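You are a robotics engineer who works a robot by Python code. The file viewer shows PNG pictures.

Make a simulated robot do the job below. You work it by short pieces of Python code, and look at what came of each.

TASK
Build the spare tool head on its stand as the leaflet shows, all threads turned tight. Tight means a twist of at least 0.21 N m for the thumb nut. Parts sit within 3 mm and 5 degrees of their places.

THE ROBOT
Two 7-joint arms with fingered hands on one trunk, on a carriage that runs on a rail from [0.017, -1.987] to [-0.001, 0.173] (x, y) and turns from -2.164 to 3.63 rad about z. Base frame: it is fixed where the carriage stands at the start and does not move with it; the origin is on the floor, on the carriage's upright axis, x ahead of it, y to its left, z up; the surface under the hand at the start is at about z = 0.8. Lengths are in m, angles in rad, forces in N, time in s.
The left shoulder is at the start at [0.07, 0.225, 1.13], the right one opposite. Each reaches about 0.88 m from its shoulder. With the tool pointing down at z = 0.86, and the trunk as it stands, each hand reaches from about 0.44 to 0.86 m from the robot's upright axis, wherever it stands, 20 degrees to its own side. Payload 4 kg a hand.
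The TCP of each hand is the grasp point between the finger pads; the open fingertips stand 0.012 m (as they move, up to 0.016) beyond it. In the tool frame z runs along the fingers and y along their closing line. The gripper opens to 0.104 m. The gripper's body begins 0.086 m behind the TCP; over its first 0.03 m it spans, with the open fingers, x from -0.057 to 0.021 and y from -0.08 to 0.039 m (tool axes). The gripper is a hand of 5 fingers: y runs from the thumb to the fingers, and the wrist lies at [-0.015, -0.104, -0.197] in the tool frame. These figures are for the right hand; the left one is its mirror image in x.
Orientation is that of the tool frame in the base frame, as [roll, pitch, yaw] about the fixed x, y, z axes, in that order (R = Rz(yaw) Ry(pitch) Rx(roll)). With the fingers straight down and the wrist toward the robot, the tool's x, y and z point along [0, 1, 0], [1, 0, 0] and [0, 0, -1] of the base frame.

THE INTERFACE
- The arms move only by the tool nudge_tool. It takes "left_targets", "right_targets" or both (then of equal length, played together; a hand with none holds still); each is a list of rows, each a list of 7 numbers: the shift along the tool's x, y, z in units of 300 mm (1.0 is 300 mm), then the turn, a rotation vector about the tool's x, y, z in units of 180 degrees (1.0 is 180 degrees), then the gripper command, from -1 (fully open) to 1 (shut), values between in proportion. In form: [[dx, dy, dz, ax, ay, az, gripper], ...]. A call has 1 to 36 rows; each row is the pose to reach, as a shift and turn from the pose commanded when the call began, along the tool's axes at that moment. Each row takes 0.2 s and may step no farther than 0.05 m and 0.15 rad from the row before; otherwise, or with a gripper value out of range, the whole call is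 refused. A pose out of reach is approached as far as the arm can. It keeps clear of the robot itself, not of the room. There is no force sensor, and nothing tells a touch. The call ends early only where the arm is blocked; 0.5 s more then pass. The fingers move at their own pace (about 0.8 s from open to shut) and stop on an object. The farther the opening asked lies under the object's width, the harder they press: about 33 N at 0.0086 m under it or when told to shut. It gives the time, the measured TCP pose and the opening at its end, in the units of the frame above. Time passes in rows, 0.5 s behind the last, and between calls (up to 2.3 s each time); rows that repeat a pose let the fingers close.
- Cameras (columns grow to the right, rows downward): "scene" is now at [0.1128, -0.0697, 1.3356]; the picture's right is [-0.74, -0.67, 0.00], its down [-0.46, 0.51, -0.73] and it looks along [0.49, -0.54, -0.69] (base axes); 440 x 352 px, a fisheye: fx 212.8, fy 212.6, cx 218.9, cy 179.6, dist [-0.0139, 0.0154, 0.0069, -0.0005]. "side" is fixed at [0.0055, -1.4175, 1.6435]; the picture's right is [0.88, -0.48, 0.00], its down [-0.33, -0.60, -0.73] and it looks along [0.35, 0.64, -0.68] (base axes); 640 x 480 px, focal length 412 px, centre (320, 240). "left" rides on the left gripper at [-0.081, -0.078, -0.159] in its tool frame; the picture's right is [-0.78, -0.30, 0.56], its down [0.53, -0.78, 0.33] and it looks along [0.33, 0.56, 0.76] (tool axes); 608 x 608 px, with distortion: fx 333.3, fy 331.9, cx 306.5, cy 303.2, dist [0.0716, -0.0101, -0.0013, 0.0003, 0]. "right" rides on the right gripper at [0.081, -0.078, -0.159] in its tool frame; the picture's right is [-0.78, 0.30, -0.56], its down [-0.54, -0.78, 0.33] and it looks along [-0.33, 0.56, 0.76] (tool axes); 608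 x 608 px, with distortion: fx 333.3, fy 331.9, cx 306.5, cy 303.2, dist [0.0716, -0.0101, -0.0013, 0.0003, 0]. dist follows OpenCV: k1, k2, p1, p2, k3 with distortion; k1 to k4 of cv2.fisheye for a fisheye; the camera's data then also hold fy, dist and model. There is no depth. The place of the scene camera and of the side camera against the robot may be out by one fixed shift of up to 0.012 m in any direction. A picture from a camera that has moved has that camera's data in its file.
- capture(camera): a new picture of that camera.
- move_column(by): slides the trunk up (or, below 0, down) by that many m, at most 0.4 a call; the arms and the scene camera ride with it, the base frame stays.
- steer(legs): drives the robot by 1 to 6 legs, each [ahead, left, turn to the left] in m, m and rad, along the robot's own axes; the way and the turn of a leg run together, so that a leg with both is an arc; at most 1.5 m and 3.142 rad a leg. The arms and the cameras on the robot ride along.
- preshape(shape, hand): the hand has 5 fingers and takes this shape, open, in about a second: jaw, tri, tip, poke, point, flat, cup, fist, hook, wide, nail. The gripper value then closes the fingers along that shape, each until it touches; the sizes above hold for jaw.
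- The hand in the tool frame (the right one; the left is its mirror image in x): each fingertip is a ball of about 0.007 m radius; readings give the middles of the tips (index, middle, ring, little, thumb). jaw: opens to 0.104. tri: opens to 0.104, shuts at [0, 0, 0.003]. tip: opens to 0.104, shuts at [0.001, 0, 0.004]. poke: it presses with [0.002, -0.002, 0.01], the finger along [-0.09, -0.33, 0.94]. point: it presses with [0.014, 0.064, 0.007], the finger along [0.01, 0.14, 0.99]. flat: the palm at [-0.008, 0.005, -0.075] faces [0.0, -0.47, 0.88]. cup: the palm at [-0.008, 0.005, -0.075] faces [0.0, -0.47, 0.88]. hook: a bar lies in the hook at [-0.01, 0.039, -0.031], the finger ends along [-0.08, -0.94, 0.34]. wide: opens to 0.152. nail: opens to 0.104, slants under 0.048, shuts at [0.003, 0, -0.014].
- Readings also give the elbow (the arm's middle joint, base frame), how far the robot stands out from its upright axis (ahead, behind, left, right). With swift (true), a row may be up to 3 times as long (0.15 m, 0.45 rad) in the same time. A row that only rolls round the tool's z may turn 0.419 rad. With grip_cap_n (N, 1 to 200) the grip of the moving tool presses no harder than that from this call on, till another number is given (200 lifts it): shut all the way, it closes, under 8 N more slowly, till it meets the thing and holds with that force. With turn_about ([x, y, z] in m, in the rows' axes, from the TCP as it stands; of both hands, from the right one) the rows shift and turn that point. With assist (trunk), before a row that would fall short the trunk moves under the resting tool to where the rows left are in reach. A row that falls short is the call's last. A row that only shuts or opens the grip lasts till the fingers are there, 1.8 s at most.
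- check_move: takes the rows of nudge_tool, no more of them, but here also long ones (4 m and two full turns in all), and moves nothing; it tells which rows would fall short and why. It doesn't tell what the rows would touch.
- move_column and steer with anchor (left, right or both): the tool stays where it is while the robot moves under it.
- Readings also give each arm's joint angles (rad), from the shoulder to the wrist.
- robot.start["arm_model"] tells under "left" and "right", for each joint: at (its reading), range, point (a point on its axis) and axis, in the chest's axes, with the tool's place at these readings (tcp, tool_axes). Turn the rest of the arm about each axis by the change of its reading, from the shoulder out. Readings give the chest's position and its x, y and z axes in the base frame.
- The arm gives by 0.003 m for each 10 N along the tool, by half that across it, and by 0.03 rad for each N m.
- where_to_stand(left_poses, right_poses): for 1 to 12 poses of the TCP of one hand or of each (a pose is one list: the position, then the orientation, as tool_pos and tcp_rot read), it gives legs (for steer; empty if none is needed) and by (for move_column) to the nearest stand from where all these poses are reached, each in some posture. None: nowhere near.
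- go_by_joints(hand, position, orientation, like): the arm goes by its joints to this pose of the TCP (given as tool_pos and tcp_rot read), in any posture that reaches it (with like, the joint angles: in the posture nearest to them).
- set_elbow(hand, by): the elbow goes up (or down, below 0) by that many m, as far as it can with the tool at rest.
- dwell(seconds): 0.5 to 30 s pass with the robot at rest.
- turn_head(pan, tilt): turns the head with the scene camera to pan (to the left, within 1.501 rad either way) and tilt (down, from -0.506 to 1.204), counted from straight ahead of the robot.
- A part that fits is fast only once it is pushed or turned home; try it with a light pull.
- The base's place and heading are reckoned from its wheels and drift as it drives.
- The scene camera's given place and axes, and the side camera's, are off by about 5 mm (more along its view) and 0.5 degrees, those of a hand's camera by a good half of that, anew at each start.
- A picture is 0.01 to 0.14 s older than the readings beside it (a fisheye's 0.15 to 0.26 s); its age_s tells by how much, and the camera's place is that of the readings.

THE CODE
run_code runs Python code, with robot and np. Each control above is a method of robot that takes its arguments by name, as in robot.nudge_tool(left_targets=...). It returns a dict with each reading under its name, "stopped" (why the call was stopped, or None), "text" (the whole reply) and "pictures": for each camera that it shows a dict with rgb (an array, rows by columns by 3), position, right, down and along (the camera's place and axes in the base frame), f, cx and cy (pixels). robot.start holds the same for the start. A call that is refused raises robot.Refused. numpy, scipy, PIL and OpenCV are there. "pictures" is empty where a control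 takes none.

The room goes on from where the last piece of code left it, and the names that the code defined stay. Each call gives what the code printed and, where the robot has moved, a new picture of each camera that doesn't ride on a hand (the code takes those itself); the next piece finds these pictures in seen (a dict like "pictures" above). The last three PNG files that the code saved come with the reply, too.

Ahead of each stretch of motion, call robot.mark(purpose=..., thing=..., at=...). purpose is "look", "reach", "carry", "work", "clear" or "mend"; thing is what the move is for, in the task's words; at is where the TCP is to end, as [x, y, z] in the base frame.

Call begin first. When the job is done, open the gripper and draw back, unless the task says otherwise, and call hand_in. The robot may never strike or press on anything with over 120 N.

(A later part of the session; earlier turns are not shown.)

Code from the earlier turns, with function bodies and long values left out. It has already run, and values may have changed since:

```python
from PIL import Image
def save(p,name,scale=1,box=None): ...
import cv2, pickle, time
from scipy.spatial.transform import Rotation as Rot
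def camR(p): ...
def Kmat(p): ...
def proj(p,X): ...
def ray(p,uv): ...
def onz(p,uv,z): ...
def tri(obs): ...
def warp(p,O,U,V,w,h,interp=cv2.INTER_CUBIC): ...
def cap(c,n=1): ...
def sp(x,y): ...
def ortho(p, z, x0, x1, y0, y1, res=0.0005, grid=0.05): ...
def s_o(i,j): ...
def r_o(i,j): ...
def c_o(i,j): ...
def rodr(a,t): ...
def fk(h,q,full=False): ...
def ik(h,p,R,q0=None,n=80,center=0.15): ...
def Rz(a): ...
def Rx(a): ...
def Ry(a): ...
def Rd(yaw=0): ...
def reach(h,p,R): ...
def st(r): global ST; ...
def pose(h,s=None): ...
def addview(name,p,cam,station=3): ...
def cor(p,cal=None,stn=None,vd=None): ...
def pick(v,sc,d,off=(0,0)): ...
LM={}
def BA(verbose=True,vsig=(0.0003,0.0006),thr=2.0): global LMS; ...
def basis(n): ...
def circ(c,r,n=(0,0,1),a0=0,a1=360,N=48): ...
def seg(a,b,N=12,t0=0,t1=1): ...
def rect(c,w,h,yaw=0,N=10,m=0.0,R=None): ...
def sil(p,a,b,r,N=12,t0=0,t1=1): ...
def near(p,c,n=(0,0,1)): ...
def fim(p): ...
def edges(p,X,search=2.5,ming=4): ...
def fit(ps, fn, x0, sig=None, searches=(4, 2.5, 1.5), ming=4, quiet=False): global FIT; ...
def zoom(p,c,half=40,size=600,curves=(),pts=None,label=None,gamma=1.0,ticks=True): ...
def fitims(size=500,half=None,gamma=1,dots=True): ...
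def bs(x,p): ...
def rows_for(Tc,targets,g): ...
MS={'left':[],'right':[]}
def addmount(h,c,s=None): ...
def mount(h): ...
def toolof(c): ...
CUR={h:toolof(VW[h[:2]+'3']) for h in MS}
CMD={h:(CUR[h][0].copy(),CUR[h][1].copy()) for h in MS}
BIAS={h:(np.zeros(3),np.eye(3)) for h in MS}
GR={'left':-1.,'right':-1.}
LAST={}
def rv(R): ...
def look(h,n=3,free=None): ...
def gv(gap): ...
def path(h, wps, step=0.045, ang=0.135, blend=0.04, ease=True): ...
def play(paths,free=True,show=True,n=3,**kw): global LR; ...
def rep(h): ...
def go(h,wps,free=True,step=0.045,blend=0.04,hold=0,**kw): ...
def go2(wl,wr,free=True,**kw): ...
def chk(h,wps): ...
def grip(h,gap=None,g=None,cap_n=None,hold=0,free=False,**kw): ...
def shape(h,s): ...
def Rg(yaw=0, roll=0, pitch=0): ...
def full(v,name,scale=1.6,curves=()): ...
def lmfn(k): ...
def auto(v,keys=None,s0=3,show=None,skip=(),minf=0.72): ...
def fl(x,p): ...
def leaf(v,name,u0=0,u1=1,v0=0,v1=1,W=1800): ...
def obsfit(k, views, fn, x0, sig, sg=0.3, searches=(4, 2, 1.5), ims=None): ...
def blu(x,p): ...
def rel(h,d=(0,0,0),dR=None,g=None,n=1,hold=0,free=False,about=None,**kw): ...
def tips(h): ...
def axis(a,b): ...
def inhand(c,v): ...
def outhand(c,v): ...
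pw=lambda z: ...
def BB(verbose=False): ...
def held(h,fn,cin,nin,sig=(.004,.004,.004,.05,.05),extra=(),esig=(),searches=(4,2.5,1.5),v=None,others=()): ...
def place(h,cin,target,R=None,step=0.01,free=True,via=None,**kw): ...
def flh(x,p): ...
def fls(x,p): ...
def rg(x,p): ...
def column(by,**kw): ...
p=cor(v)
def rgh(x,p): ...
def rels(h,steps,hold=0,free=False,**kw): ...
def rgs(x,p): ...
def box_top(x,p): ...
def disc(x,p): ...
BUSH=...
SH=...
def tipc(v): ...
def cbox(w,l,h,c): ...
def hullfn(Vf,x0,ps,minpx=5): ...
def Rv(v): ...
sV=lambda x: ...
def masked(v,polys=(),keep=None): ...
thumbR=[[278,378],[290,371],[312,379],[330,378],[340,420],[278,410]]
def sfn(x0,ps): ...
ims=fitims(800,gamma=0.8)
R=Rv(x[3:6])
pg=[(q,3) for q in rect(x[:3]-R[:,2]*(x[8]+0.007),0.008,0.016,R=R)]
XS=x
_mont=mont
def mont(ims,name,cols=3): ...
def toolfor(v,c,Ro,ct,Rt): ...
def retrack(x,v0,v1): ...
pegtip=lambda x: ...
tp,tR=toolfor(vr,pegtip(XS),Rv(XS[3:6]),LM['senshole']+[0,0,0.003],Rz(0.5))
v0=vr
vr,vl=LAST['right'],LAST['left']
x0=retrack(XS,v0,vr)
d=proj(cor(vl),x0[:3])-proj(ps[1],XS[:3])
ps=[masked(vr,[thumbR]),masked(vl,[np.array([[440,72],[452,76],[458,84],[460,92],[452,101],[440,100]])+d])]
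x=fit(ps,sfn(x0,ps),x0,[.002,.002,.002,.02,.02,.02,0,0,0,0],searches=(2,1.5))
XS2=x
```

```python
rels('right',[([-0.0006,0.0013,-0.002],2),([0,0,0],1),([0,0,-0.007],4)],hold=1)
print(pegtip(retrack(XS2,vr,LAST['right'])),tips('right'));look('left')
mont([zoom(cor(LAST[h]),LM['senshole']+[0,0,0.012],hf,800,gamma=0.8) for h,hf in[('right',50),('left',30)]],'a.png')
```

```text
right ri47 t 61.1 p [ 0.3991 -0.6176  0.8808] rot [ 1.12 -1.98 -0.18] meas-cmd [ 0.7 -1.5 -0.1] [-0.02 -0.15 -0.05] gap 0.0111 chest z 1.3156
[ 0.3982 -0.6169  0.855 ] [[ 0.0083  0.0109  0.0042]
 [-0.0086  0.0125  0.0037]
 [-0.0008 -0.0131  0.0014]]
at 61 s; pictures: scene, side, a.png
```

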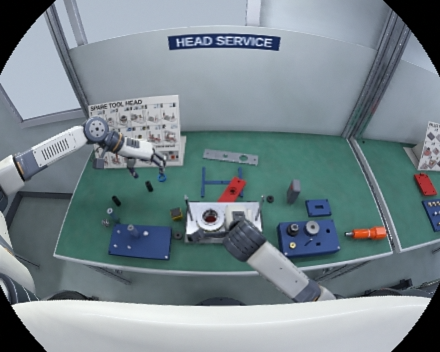

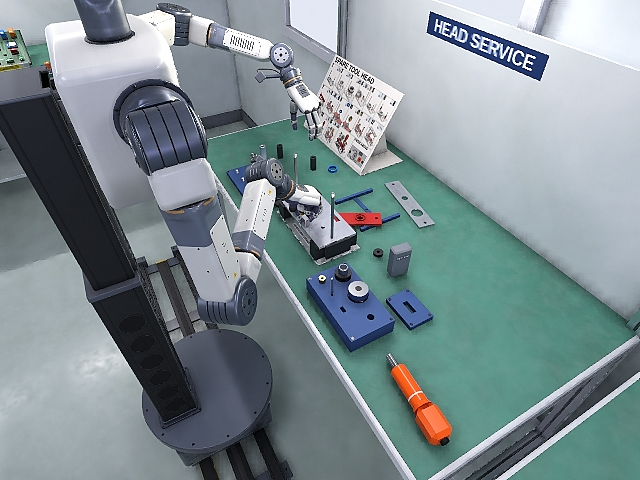

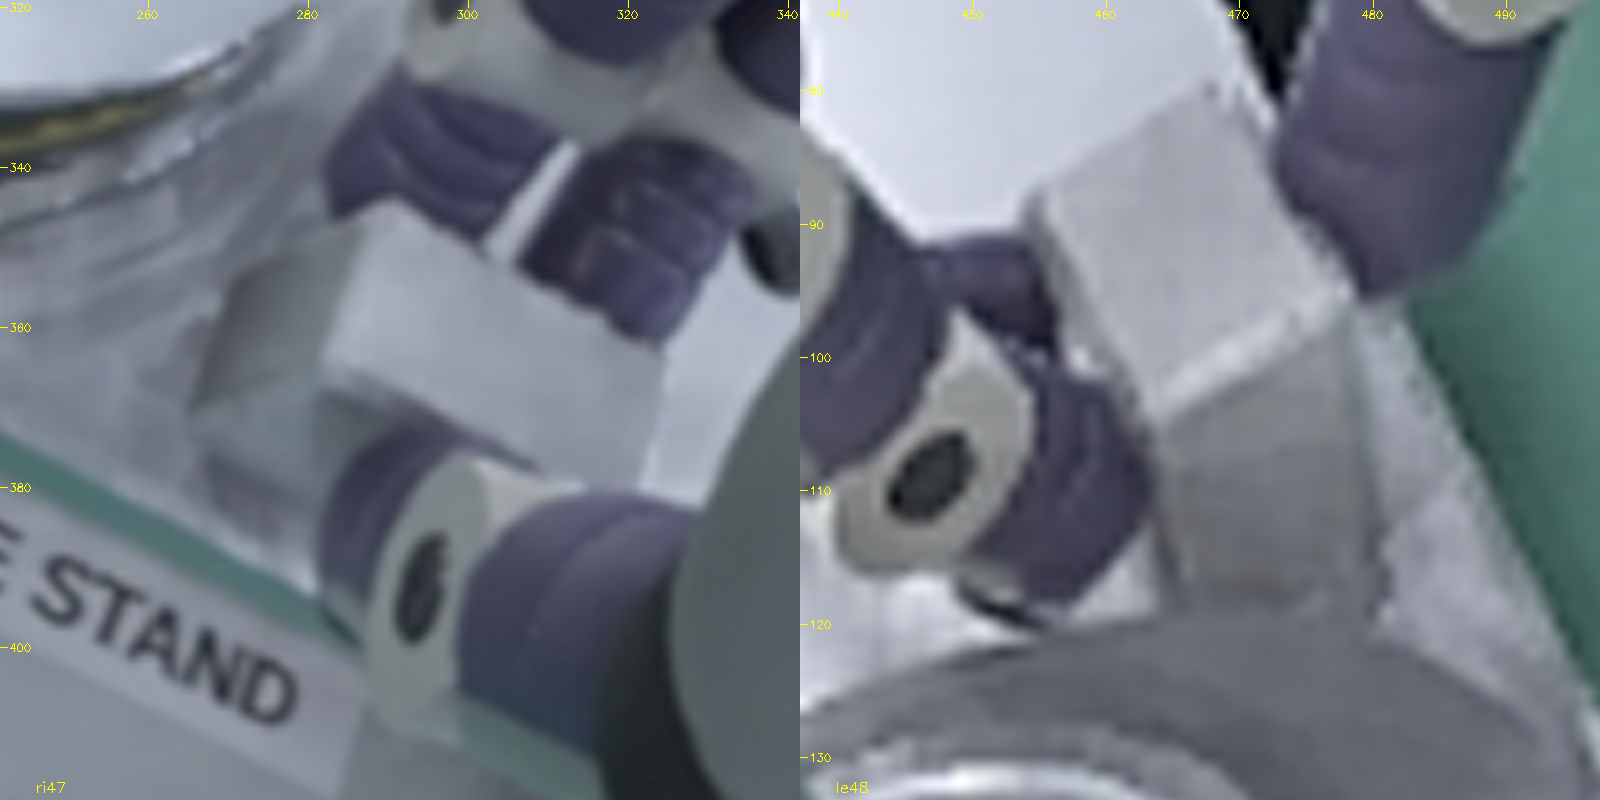

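```python
robot.mark(purpose='work',thing='white sensor (step 4)',at=[0.399,-0.617,0.878])
rels('right',[([0,0.0005,-0.0075],3)],hold=1);va=LAST['right']
print(pegtip(retrack(XS2,vr,va)),tips('right'))
rels('right',[([0,0,0.0075],3)],hold=1);vb=LAST['right']
print(pegtip(retrack(XS2,vr,vb)),tips('right'))
mont([zoom(cor(v),LM['senshole']+[0,0,0.012],50,800,gamma=0.8) for v in(va,vb)],'a.png')
```

```text
right ri49 t 62.0 p [ 0.3991 -0.615   0.8783] rot [ 1.23 -2.27 -0.18] meas-cmd [0.7 0.6 4.9] [ 0.1  -0.43 -0.05] gap 0.0112 chest z 1.3144
[ 0.3983 -0.6141  0.8524] [[ 0.0083  0.0109  0.0033]
 [-0.0096  0.0112  0.0029]
 [-0.0024 -0.0133  0.0017]]
right ri50 t 63.1 p [ 0.4001 -0.6158  0.8791] rot [ 1.2  -1.97 -0.08] meas-cmd [ 1.7 -0.3 -1.8] [ 0.06 -0.14  0.05] gap 0.0111 chest z 1.3161
[ 0.3992 -0.615   0.8532] [[ 0.0083  0.0109  0.0033]
 [-0.0088  0.0115  0.0043]
 [-0.0002 -0.0123  0.0023]]
at 63 s; pictures: scene, side, a.png
```

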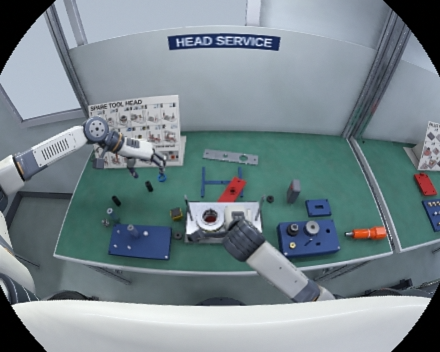

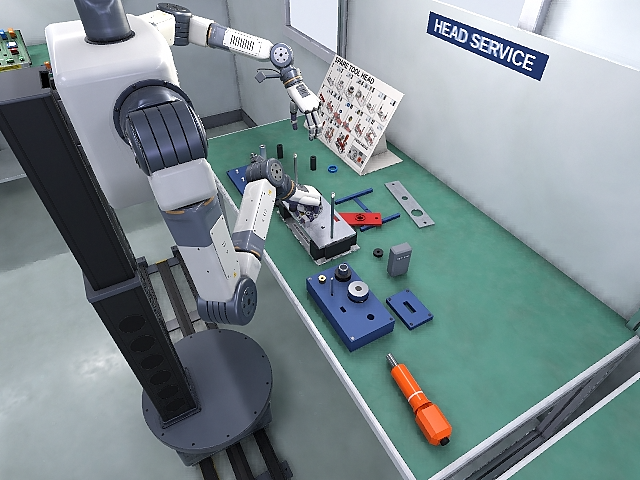

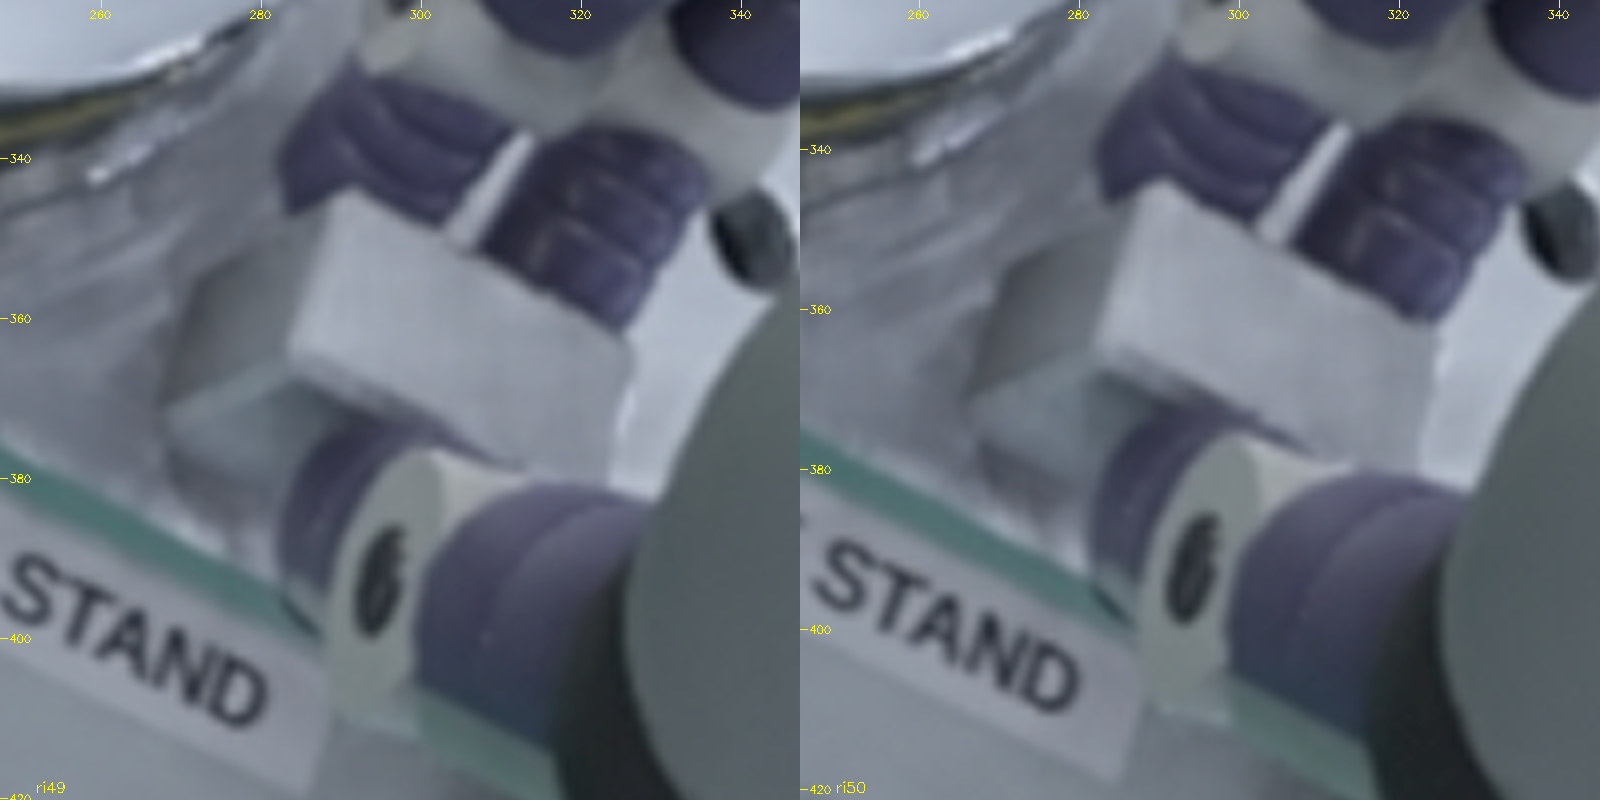

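```python
rels('right',[([0,0,0.0025],1)],hold=1);vb=LAST['right']
print(pegtip(retrack(XS2,vr,vb)),tips('right'))
mont([zoom(cor(v),LM['senshole']+[0,0,0.012],50,800,gamma=0.8) for v in(va,vb)],'a.png')
```

```text
right ri51 t 63.8 p [ 0.3993 -0.615   0.8809] rot [ 1.09 -1.77 -0.12] meas-cmd [ 0.9  0.6 -2.5] [-0.04  0.06  0.  ] gap 0.0111 chest z 1.3141
[ 0.3984 -0.6141  0.855 ] [[ 0.0083  0.0109  0.0033]
 [-0.0088  0.0115  0.0043]
 [-0.0002 -0.0123  0.0023]]
at 64 s; pictures: scene, side, a.png
```

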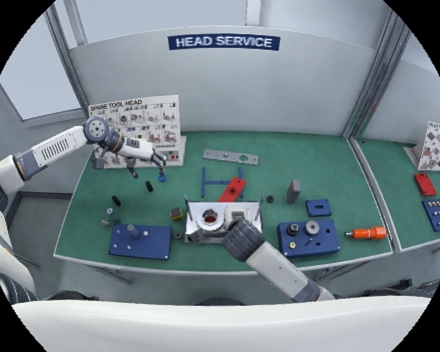

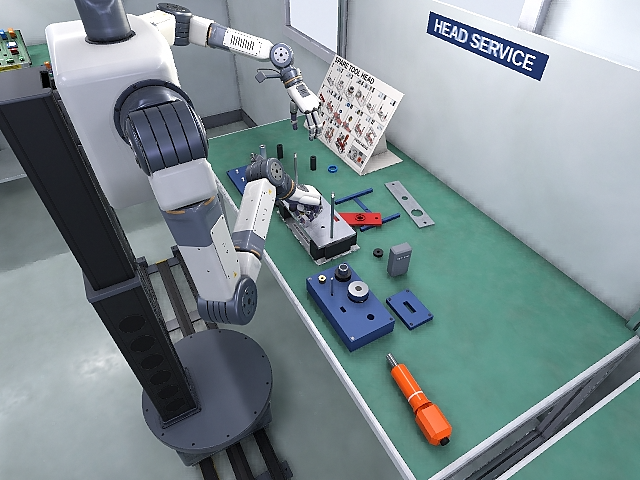

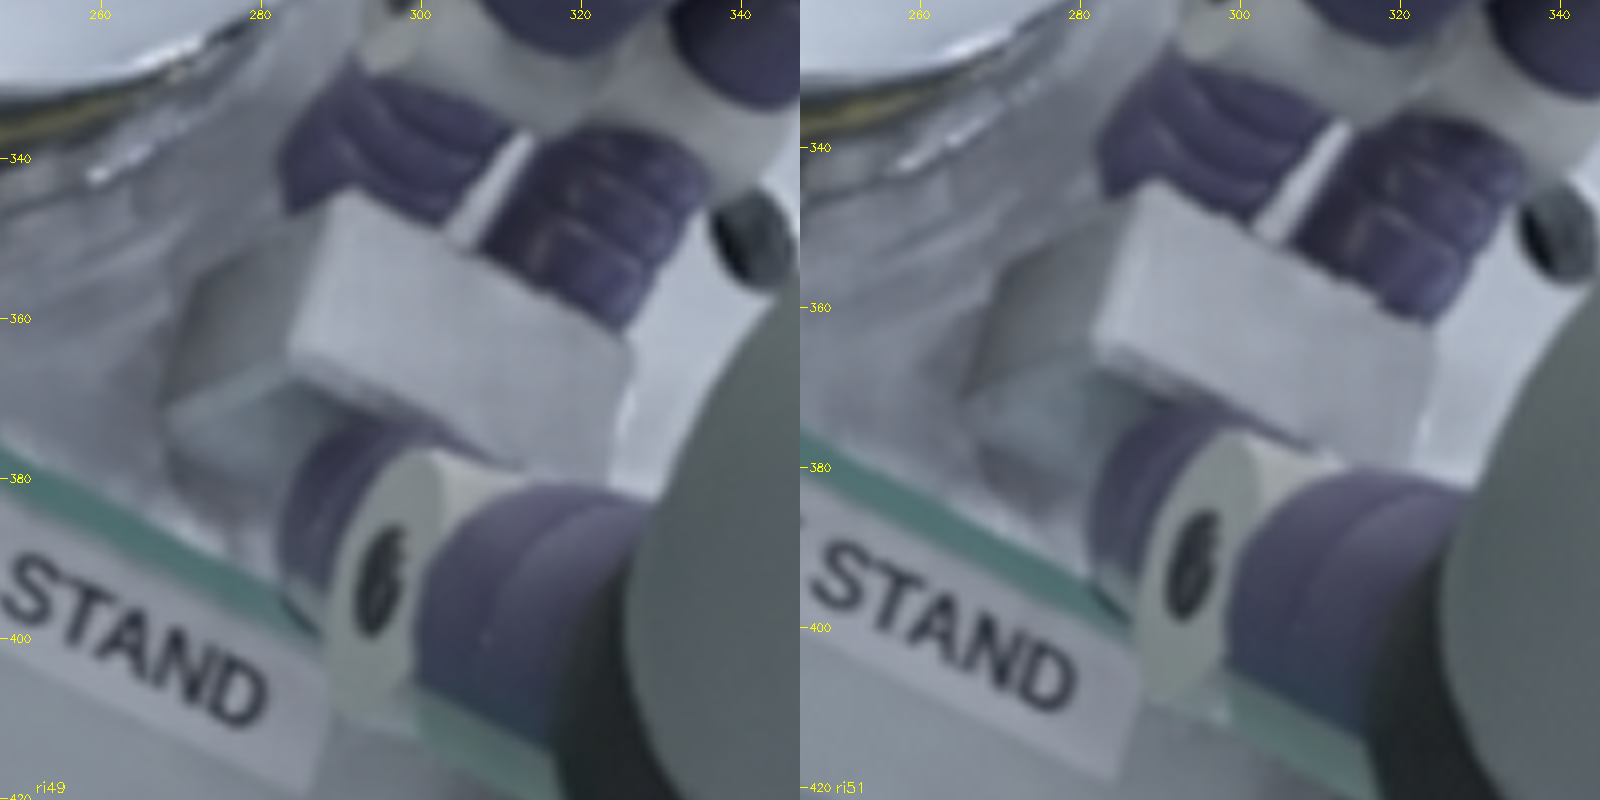

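```python
rels('right',[([0,-0.0008,-0.015],4)],hold=1,grip_cap_n=33);va=LAST['right']
print(pegtip(retrack(XS2,vr,va)),tips('right'))
rels('right',[([0,0,0.0145],4)],hold=1);vb=LAST['right']
print(pegtip(retrack(XS2,vr,vb)),tips('right'));look('left')
mont([zoom(cor(v),LM['senshole']+[0,0,0.012],50,650,gamma=0.8) for v in(va,vb)]+[zoom(cor(LAST['left']),LM['senshole']+[0,0,0.012],30,650)],'a.png')
```

```text
right ri52 t 65.1 p [ 0.3985 -0.6143  0.8785] rot [ 1.56 -2.5   0.02] meas-cmd [ 0.1  2.1 10.1] [ 0.43 -0.67  0.17] gap 0.0086 chest z 1.3158
[ 0.3979 -0.6132  0.8526] [[ 0.0068  0.0102  0.0037]
 [-0.0119  0.0109  0.0032]
 [-0.0037 -0.0124  0.0024]]
right ri53 t 66.3 p [ 0.3986 -0.6164  0.8813] rot [ 1.18 -1.71  0.11] meas-cmd [ 0.2  0.  -1.6] [0.05 0.13 0.24] gap 0.0082 chest z 1.3161
[ 0.3977 -0.6154  0.8554] [[ 0.0062  0.0115  0.0046]
 [-0.0115  0.011   0.0036]
 [-0.0017 -0.0135  0.0026]]
at 66 s; pictures: scene, side, a.png
```

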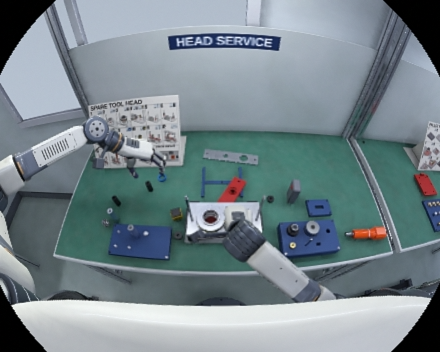

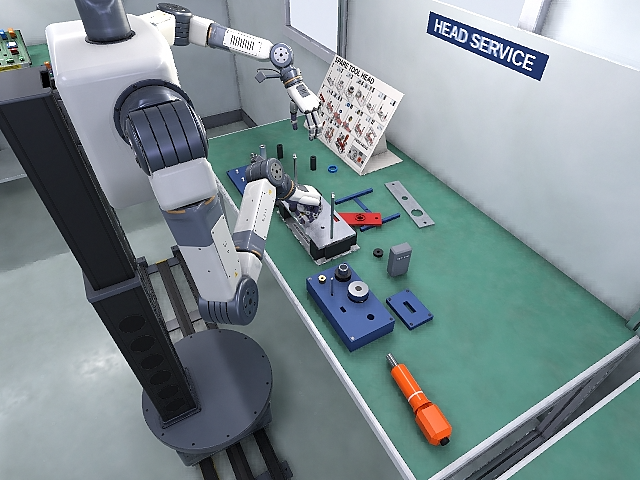

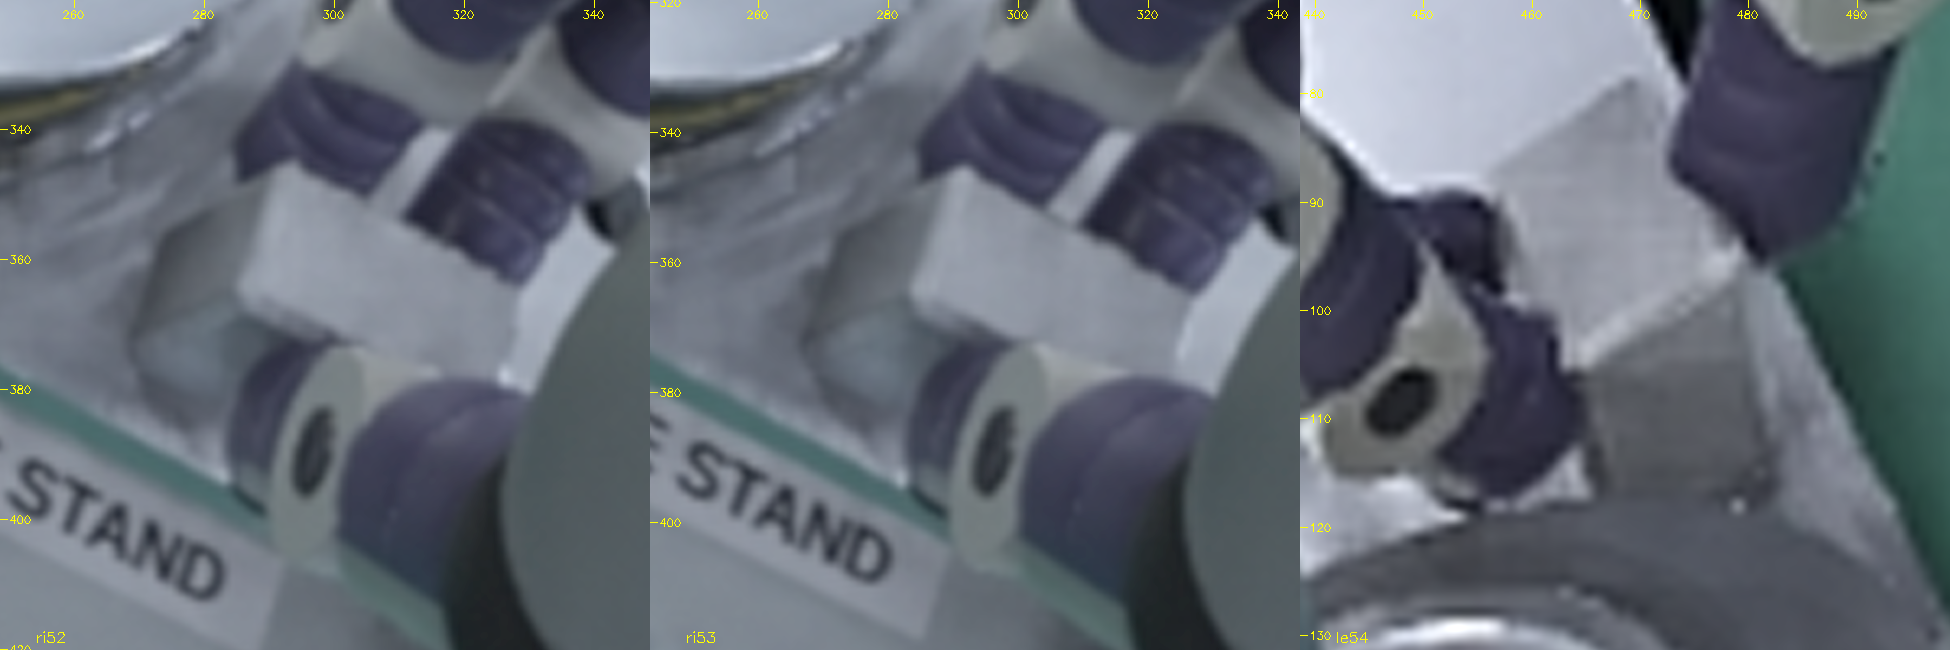

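```python
rels('right',[([0,-0.0003,-0.0055],2)],hold=1)
robot.mark(purpose='clear',thing='white sensor (step 4)',at=[0.62,-0.86,1.0])
rels('right',[([0,0,0.001],1,gv(0.027)),([0,0,0],2),([0,0,0.012],2),([0,0,0.035],2)]);v=LAST['right'];auto(v);look('left');BB()
x0=np.r_[LM['senshole']+[0,0,0.0225],0,0,0.009,XS2[6:]];ps=[cor(v),cor(LAST['left'])]
x=fit(ps,hullfn(sV,x0,ps),x0,[.002,.002,.002,.03,.03,.05,0,0,0,0],searches=(2,1.5));print(x0[:3]);mont(fitims(600,gamma=0.8),'a.png')
WR=[([0.41,-0.615,1.045],Rg(10)),([0.50,-0.74,1.06],Rg(50)),([0.62,-0.87,1.0],Rg(100))]
def chk2(wl,wr):
    n=max(len(wl),len(wr));a={}
    for h,w in[('left',wl),('right',wr)]:
        w=w+[w[-1]]*(n-len(w));a[h+'_targets']=[[float(x) for x in r_] for r_ in rows_for(CMD[h],[(np.asarray(q[0],float),q[1]) for q in w],GR[h])]
    print('\n'.join(l for l in robot.check_move(**a)['text'].split('\n') if 'fingertips' not in l))
for yaw in[0,-25,-50]:
    WL=[CUR['left']]*2+[([0.48,-0.45,1.06],Rg(-60)),([0.42,-0.72,1.06],Rg(yaw)),([0.341,-0.8186,0.92],Rg(yaw)),([0.341,-0.8186,0.858],Rg(yaw)),([0.341,-0.868,0.98],Rg(yaw)),([0.341,-0.868,0.89],Rg(yaw))]
    chk2(WL,WR)
```

```text
right ri55 t 67.0 p [ 0.3988 -0.6167  0.8797] rot [ 1.29 -2.07 -0.02] meas-cmd [0.4 0.  2.3] [ 0.16 -0.23  0.12] gap 0.0081 chest z 1.3162
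right ri56 t 68.9 p [ 0.3988 -0.6199  0.9265] rot [ 1.1  -1.88 -0.2 ] meas-cmd [ 0.4 -3.3  1.1] [-0.03 -0.04 -0.08] gap 0.0284 chest z 1.3146
fit [ 0.3972 -0.6158  0.8855  0.0065  0.0143  0.0323  0.0146  0.0279  0.0224  0.0011] sd [ 0.15  0.4   0.28 22.83 10.02 11.45  0.    0.    0.    0.  ] inl 72/106 med 0.23
[ 0.3979 -0.6168  0.8828]
left hand would fall short: row 5, 6, 7, 8 (row 5: the arm would meet the robot's body; short by 0.021 m and 0.0 rad; no clear posture reaches the last pose from here; with assist the robot looks for a place from which the rows are in reach)
left hand would fall short: row 7, 8 (row 7: the arm would meet the robot's body; short by 0.032 m and 0.0 rad; no clear posture reaches the last pose from here; it does with the tool turned by [-0.175, 0.489, 0.0] rad about the base axes; with assist the robot looks for a place from which the rows are in reach)
every row is in reach
at 69 s; pictures: scene, side, a.png
```

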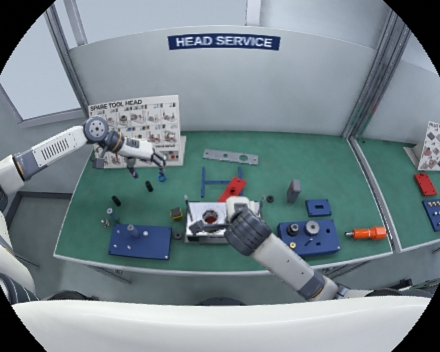

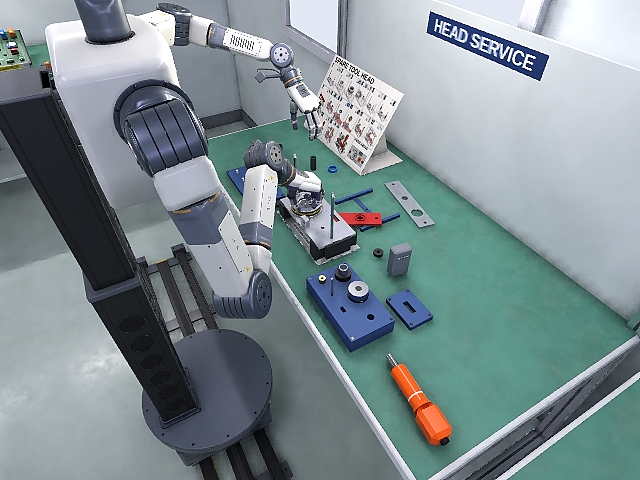

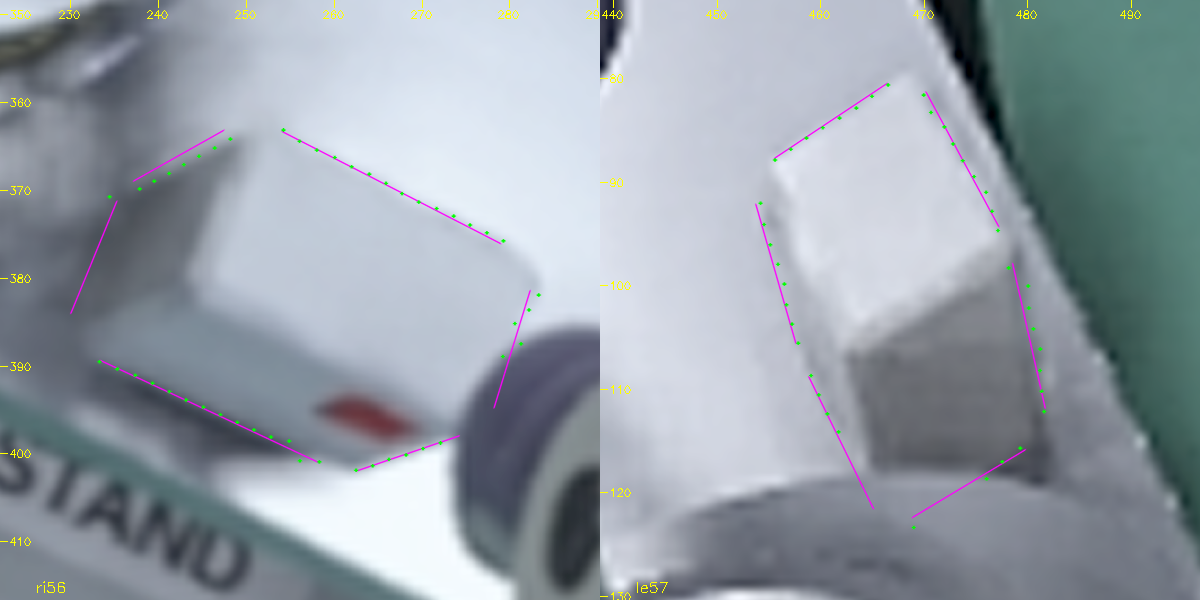

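```python
BUSH=fit([cor(v) for v in['ri27','ri1','ri2']],disc,BUSH,[.003,.003,.003,.002,.001],searches=(2,1.5))
Rw=Rg(-33,0,2)
WL=[([0.50,-0.42,1.065],Rg(-60),gv(0.05)),([0.42,-0.66,1.07],Rg(-45),gv(0.03)),([0.35,-0.80,1.0],Rg(-40),gv(0.028)),(np.r_[BUSH[:2],0.935],Rw),(np.r_[BUSH[:2],0.895],Rw,None,0.02)]
chk2([CUR['left']]*2+WL,WR)
pl=path('left',WL);pr=path('right',WR)
print(len(pl),len(pr))
```

```text
fit [ 0.3414 -0.8185  0.8604  0.0089  0.0035] sd [0.1  0.11 0.25 0.09 0.12] inl 135/138 med 0.12
every row is in reach
16 16
at 69 s; pictures: scene, side
```

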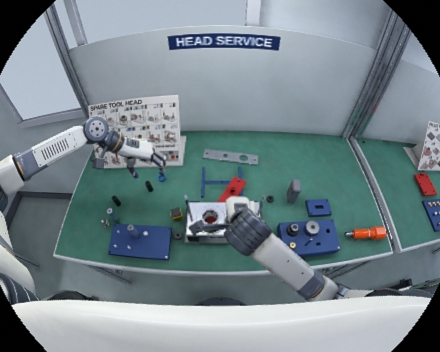

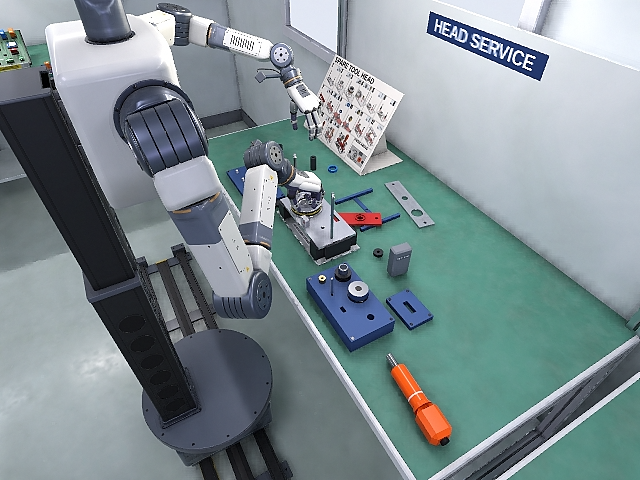

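```python
robot.mark(purpose='reach',thing='brass bush (step 4)',at=[0.341,-0.8185,0.858])
BIAS['left']=(np.array([-0.3,0.8,0.5])/1000,np.eye(3));pl=path('left',WL)
play({'left':[(CMD['left'][0],CMD['left'][1],GR['left'])]*9+pl+[pl[-1]],'right':pr},free=False)
for h in MS: print(auto(LAST[h]))
BB();vl=LAST['left']
x=fit([cor(vl)],disc,BUSH,[.003,.003,0,0,0],searches=(3,1.5))
full(vl,'a.png',curves=tipc(vl)+disc(BUSH,0));full(LAST['right'],'b.png')
```

```text
left le58 t 74.4 p [ 0.3436 -0.8157  0.8971] rot [  0.29  -2.22 -32.92] meas-cmd [1.9 3.6 2.6] [ 0.12 -0.34  0.09] gap 0.0266 chest z 1.3148
right ri59 t 74.4 p [ 0.6208 -0.869   0.9995] rot [  0.21   0.22 100.02] meas-cmd [ 0.3  1.4 -0.8] [-0.25  0.17  0.02] gap 0.0284 chest z 1.3148
['bushhole', 'rackFL', 'rackFR', 'rackBL', 'rackBR', 'rackhole', 'holdBL', 'holdBR', 'holdFR', 'baseFR']
['greymid', 'redhole', 'Hscrew', 'bushhole', 'rackBL', 'holdBL', 'pegFR', 'nutR', 'baseBL', 'baseBR', 'baseFR', 'slot']
fit [ 0.3415 -0.8181  0.8604  0.0089  0.0035] sd [0.13 0.15 0.   0.   0.  ] inl 36/46 med 0.23
at 74 s; pictures: scene, side, a.png, b.png
```

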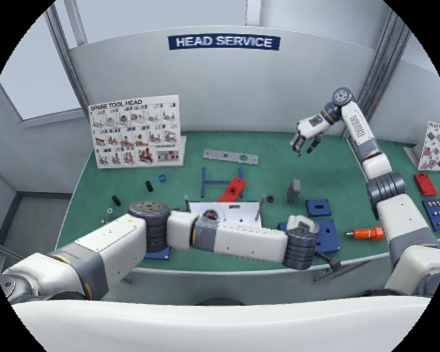

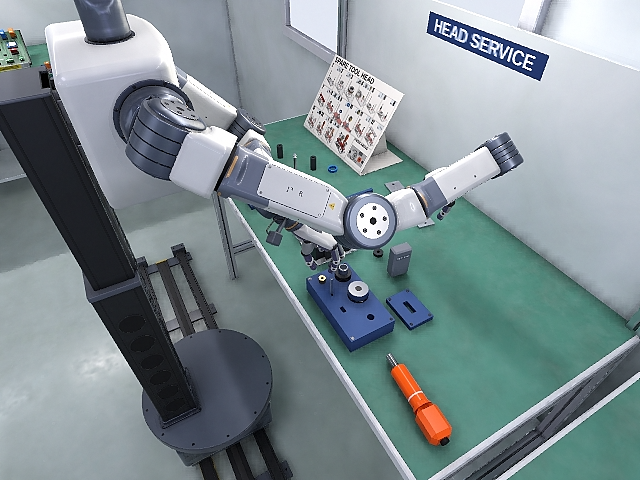

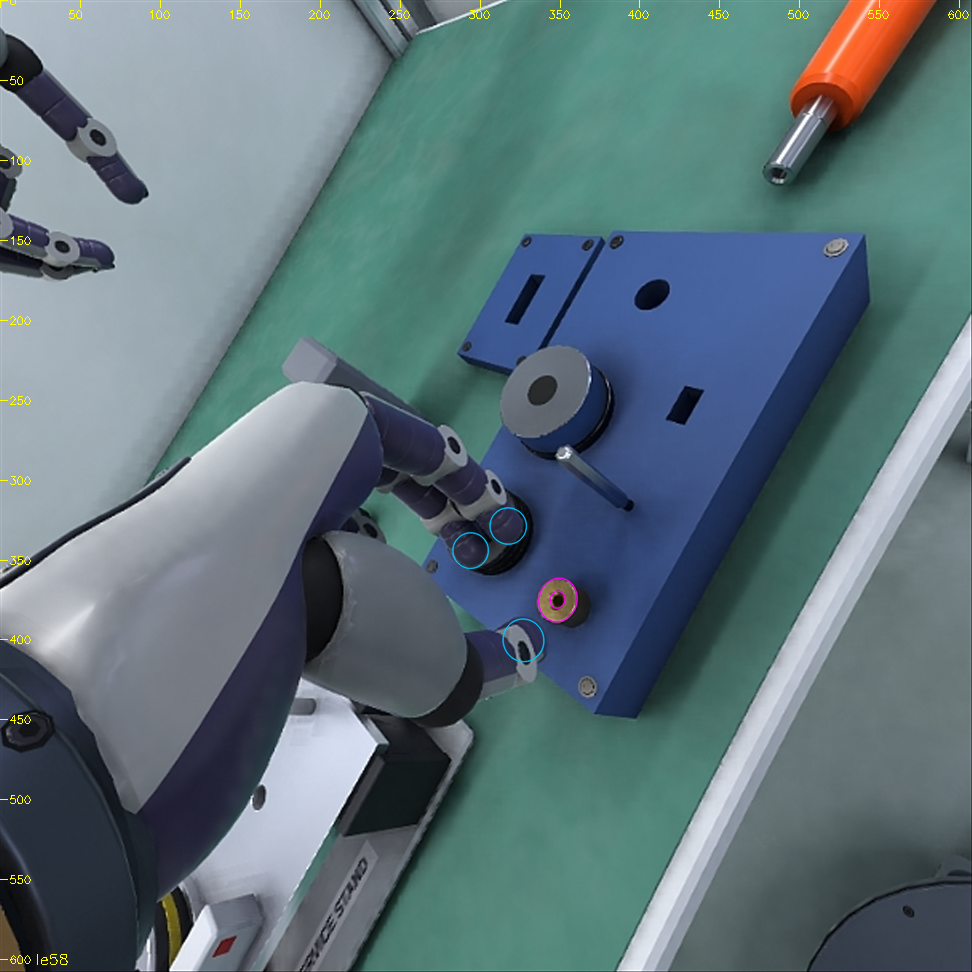

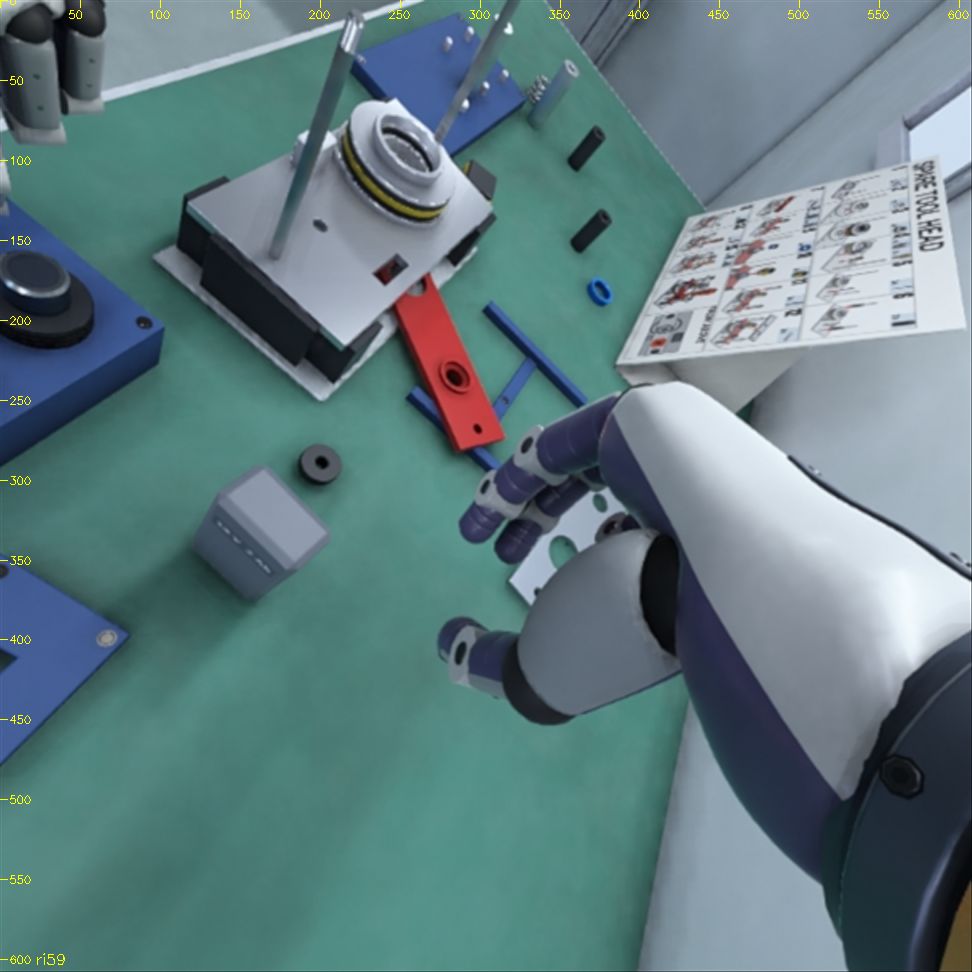

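```python
def fine(h,target,R=None,tol=0.0007,n=2,zfree=False):
    # small corrective step(s) so that the measured TCP gets to target
    for i in range(n):
        d=np.asarray(target)-CUR[h][0]
        if zfree: d[2]=0
        if np.abs(d).max()<tol: break
        rel(h,d,dR=None if R is None else R@CUR[h][1].T,n=max(1,int(np.linalg.norm(d)/0.004)),hold=1)
BIAS['left']=(np.array([1,2,1.5])/1000,np.eye(3))
tg=np.array([0.3415,-0.8183,0.860])
go('left',[(tg,Rw,None,0.009)],free=False,hold=1)
fine('left',tg,tol=0.0012,n=1)
save(zoom(cor(LAST['left']),BUSH[:3],60,700,tipc(LAST['left'])),'a.png')
```

```text
left le60 t 75.9 p [ 0.3416 -0.8183  0.8608] rot [  0.19  -2.25 -33.01] meas-cmd [1.1 2.  2.3] [ 0.03 -0.32 -0.  ] gap 0.0267 chest z 1.3148
at 76 s; pictures: scene, side, a.png
```

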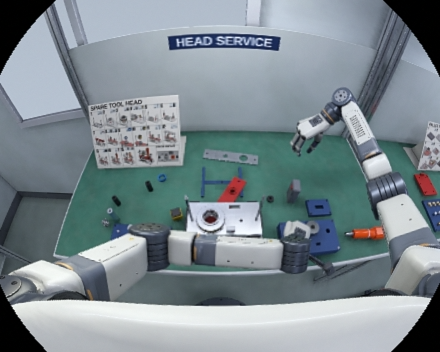

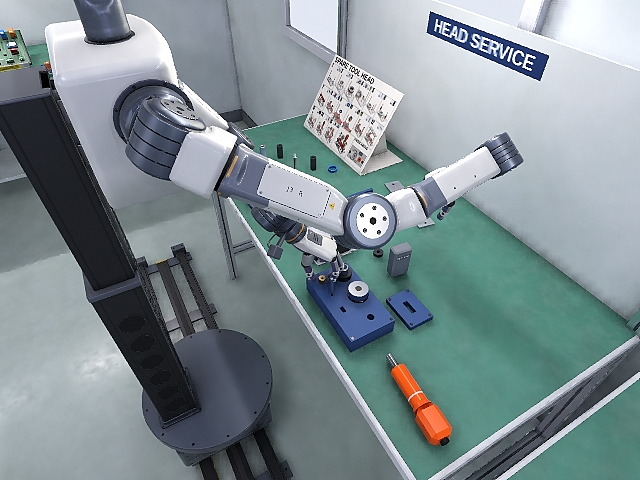

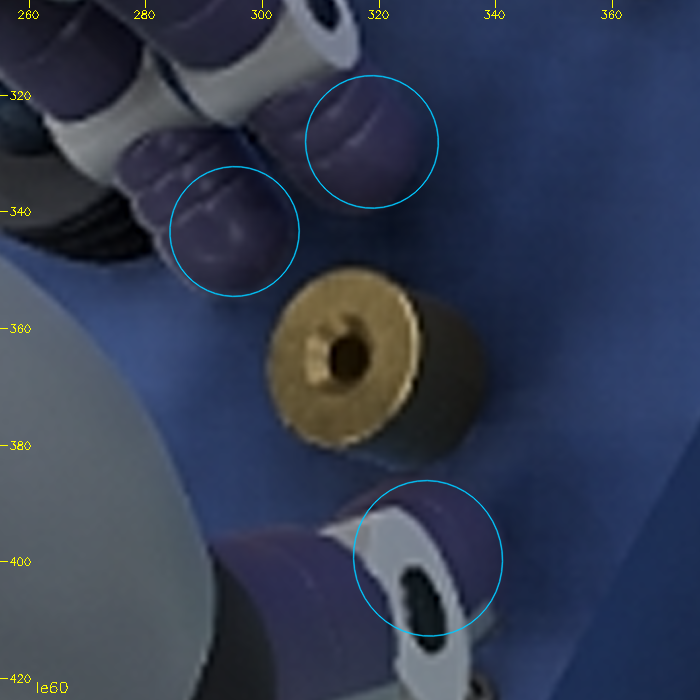

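```python
v0=LAST['left']
def cylh(x,p,r,h,ri=None,top=(0,360),t=(0.1,0.9),bot=True):
    c=x[:3];n=axis(x[3],x[4]);a=near(p,c,n);o=[circ(c,r,n,a0=a+top[0],a1=a+top[1],N=36)]+sil(p,c,c-n*h,r,10,*t)
    if bot:o.append(circ(c-n*h,r,n,a0=a-70,a1=a+70,N=16))
    if ri:o.append(circ(c,ri,n,N=20))
    return o
x=fit([cor(v0),cor('le58')],lambda x,p:cylh(x,p,x[5],x[6]),[*BUSH[:3],0,0,0.009,0.013],[.002,.002,.002,0,0,.001,.003],searches=(2,1.5));BU=x;ims=fitims(600,gamma=0.7)[:1]
grip('left',g=1,cap_n=12,hold=1)
robot.mark(purpose='carry',thing='brass bush (step 4)',at=[0.435,-0.6525,0.874])
ims.append(zoom(cor(LAST['left']),CUR['left'][0]-[0,0,0.008],45,600,gamma=0.7))
rels('left',[([0,0,0.024],5),([-0.002,0.002,0.035],2)]);print(tips('left'))
ims.append(zoom(cor(LAST['left']),CUR['left'][0]-[0,0,0.008],45,600,gamma=0.7));mont(ims,'a.png')
```

```text
fit [ 0.3403 -0.8181  0.8627  0.      0.      0.0088  0.0131] sd [0.61 0.14 0.93 0.   0.   0.07 0.32] inl 115/144 med 0.23
left le61 t 77.2 p [ 0.3418 -0.8182  0.8607] rot [  0.17  -2.21 -32.97] meas-cmd [1.3 2.1 2.2] [ 0.03 -0.27  0.04] gap 0.0107 chest z 1.3148
 tips [[-0.0089, 0.0106, 0.0038], [0.0088, 0.0112, 0.0025], [0.026, -0.0061, -0.0589], [0.0359, -0.0082, -0.0643], [-0.0002, -0.0138, 0.0033]]
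left le62 t 79.2 p [ 0.3425 -0.8166  0.9199] rot [  0.23  -2.22 -32.87] meas-cmd [4.  1.7 2.4] [ 0.07 -0.31  0.14] gap 0.0095 chest z 1.3145
[[-0.0099  0.0097  0.0055]
 [ 0.0095  0.0112  0.0042]
 [-0.0002 -0.0138  0.0033]]
at 79 s; pictures: scene, side, a.png
```

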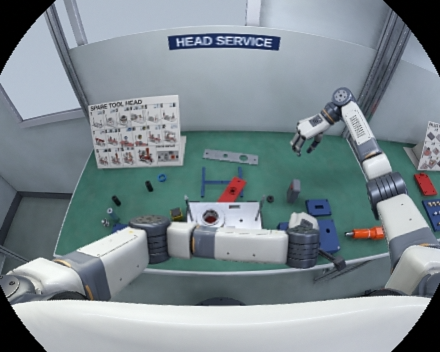

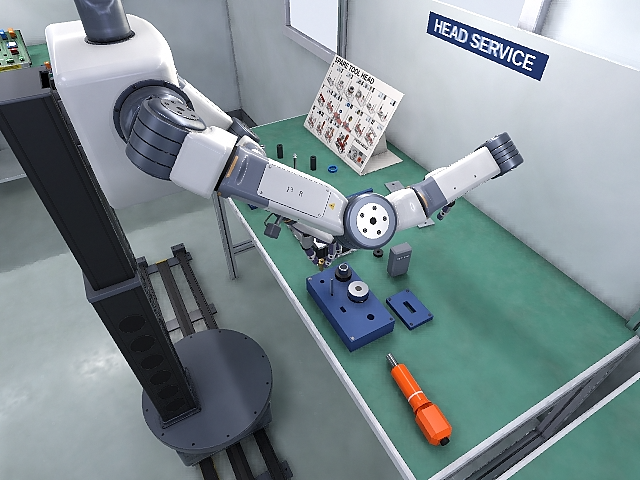

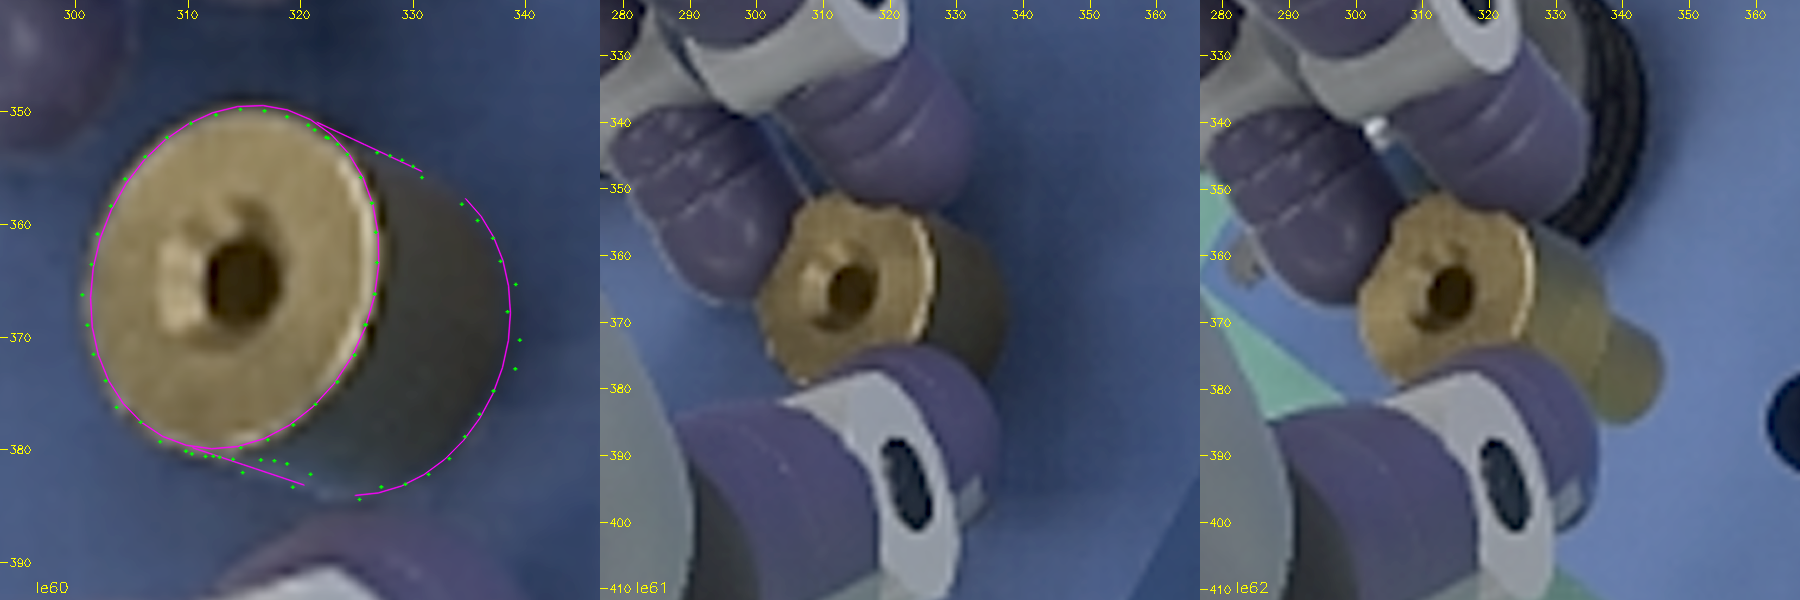

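```python
cin=inhand(BUSH[:3]+[0,0.0003,0],'le61');nin=toolof('le61')[1].T@[0,0,1]
Rw=Rg(-12,0,2);H=LM['bushhole'].copy()
W_=[([0.336,-0.76,0.94],Rg(-30,0,2)),([0.345,-0.65,0.94],Rg(-20,0,2)),([0.425,-0.648,0.935],Rw),(H+[0,0,0.041]-Rw@cin,Rw,None,0.012)]
r=chk('left',W_)
if 'every row' in r['text']:
    go('left',W_,hold=1,free=False,blend=0.03);look('right',5)
    vl,vr=LAST['left'],LAST['right'];print(auto(vl),auto(vr));BB();H=LM['bushhole'].copy()
    c=outhand(cin,vl);n=CUR['left'][1]@nin
    def bushc(x,p):
        c=x[:3];n=axis(x[3],x[4]);a=near(p,c,n);L,rs=x[5:7]
        return [circ(c,0.0088,n,N=36)]+sil(p,c,c-n*0.0131,0.0088,8,.15,.9)+sil(p,c-n*L,c-n*0.0131,rs,6,.05,.5)+[circ(c-n*L,rs,n,a0=a-75,a1=a+75,N=14)]
    x0=[*c,n[0]/n[2],n[1]/n[2],0.030,0.0045]
    mont([zoom(cor(v),c-[0,0,0.02],hf,850,bushc(np.array(x0),cor(v))+[(circ(H,0.005),1)],gamma=0.8) for v,hf in[(vl,50),(vr,30)]],'a.png')
```

```text
every row is in reach
left le63 t 81.5 p [ 0.4367 -0.6521  0.9015] rot [  0.2   -1.95 -12.24] meas-cmd [2.1 2.2 1.3] [ 0.2   0.   -0.23] gap 0.0101 chest z 1.3163
['greymid', 'greybig', 'greyholeR', 'redhole', 'bushhole', 'rackBL', 'holdBL', 'pegBR', 'nutR', 'baseBR', 'baseFR'] ['greymid', 'redhole', 'Hscrew', 'bushhole', 'rackBL', 'holdBL', 'pegBR', 'pegFR', 'nutR', 'baseBL', 'baseBR', 'baseFR', 'slot']
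at 82 s; pictures: scene, side, a.png
```

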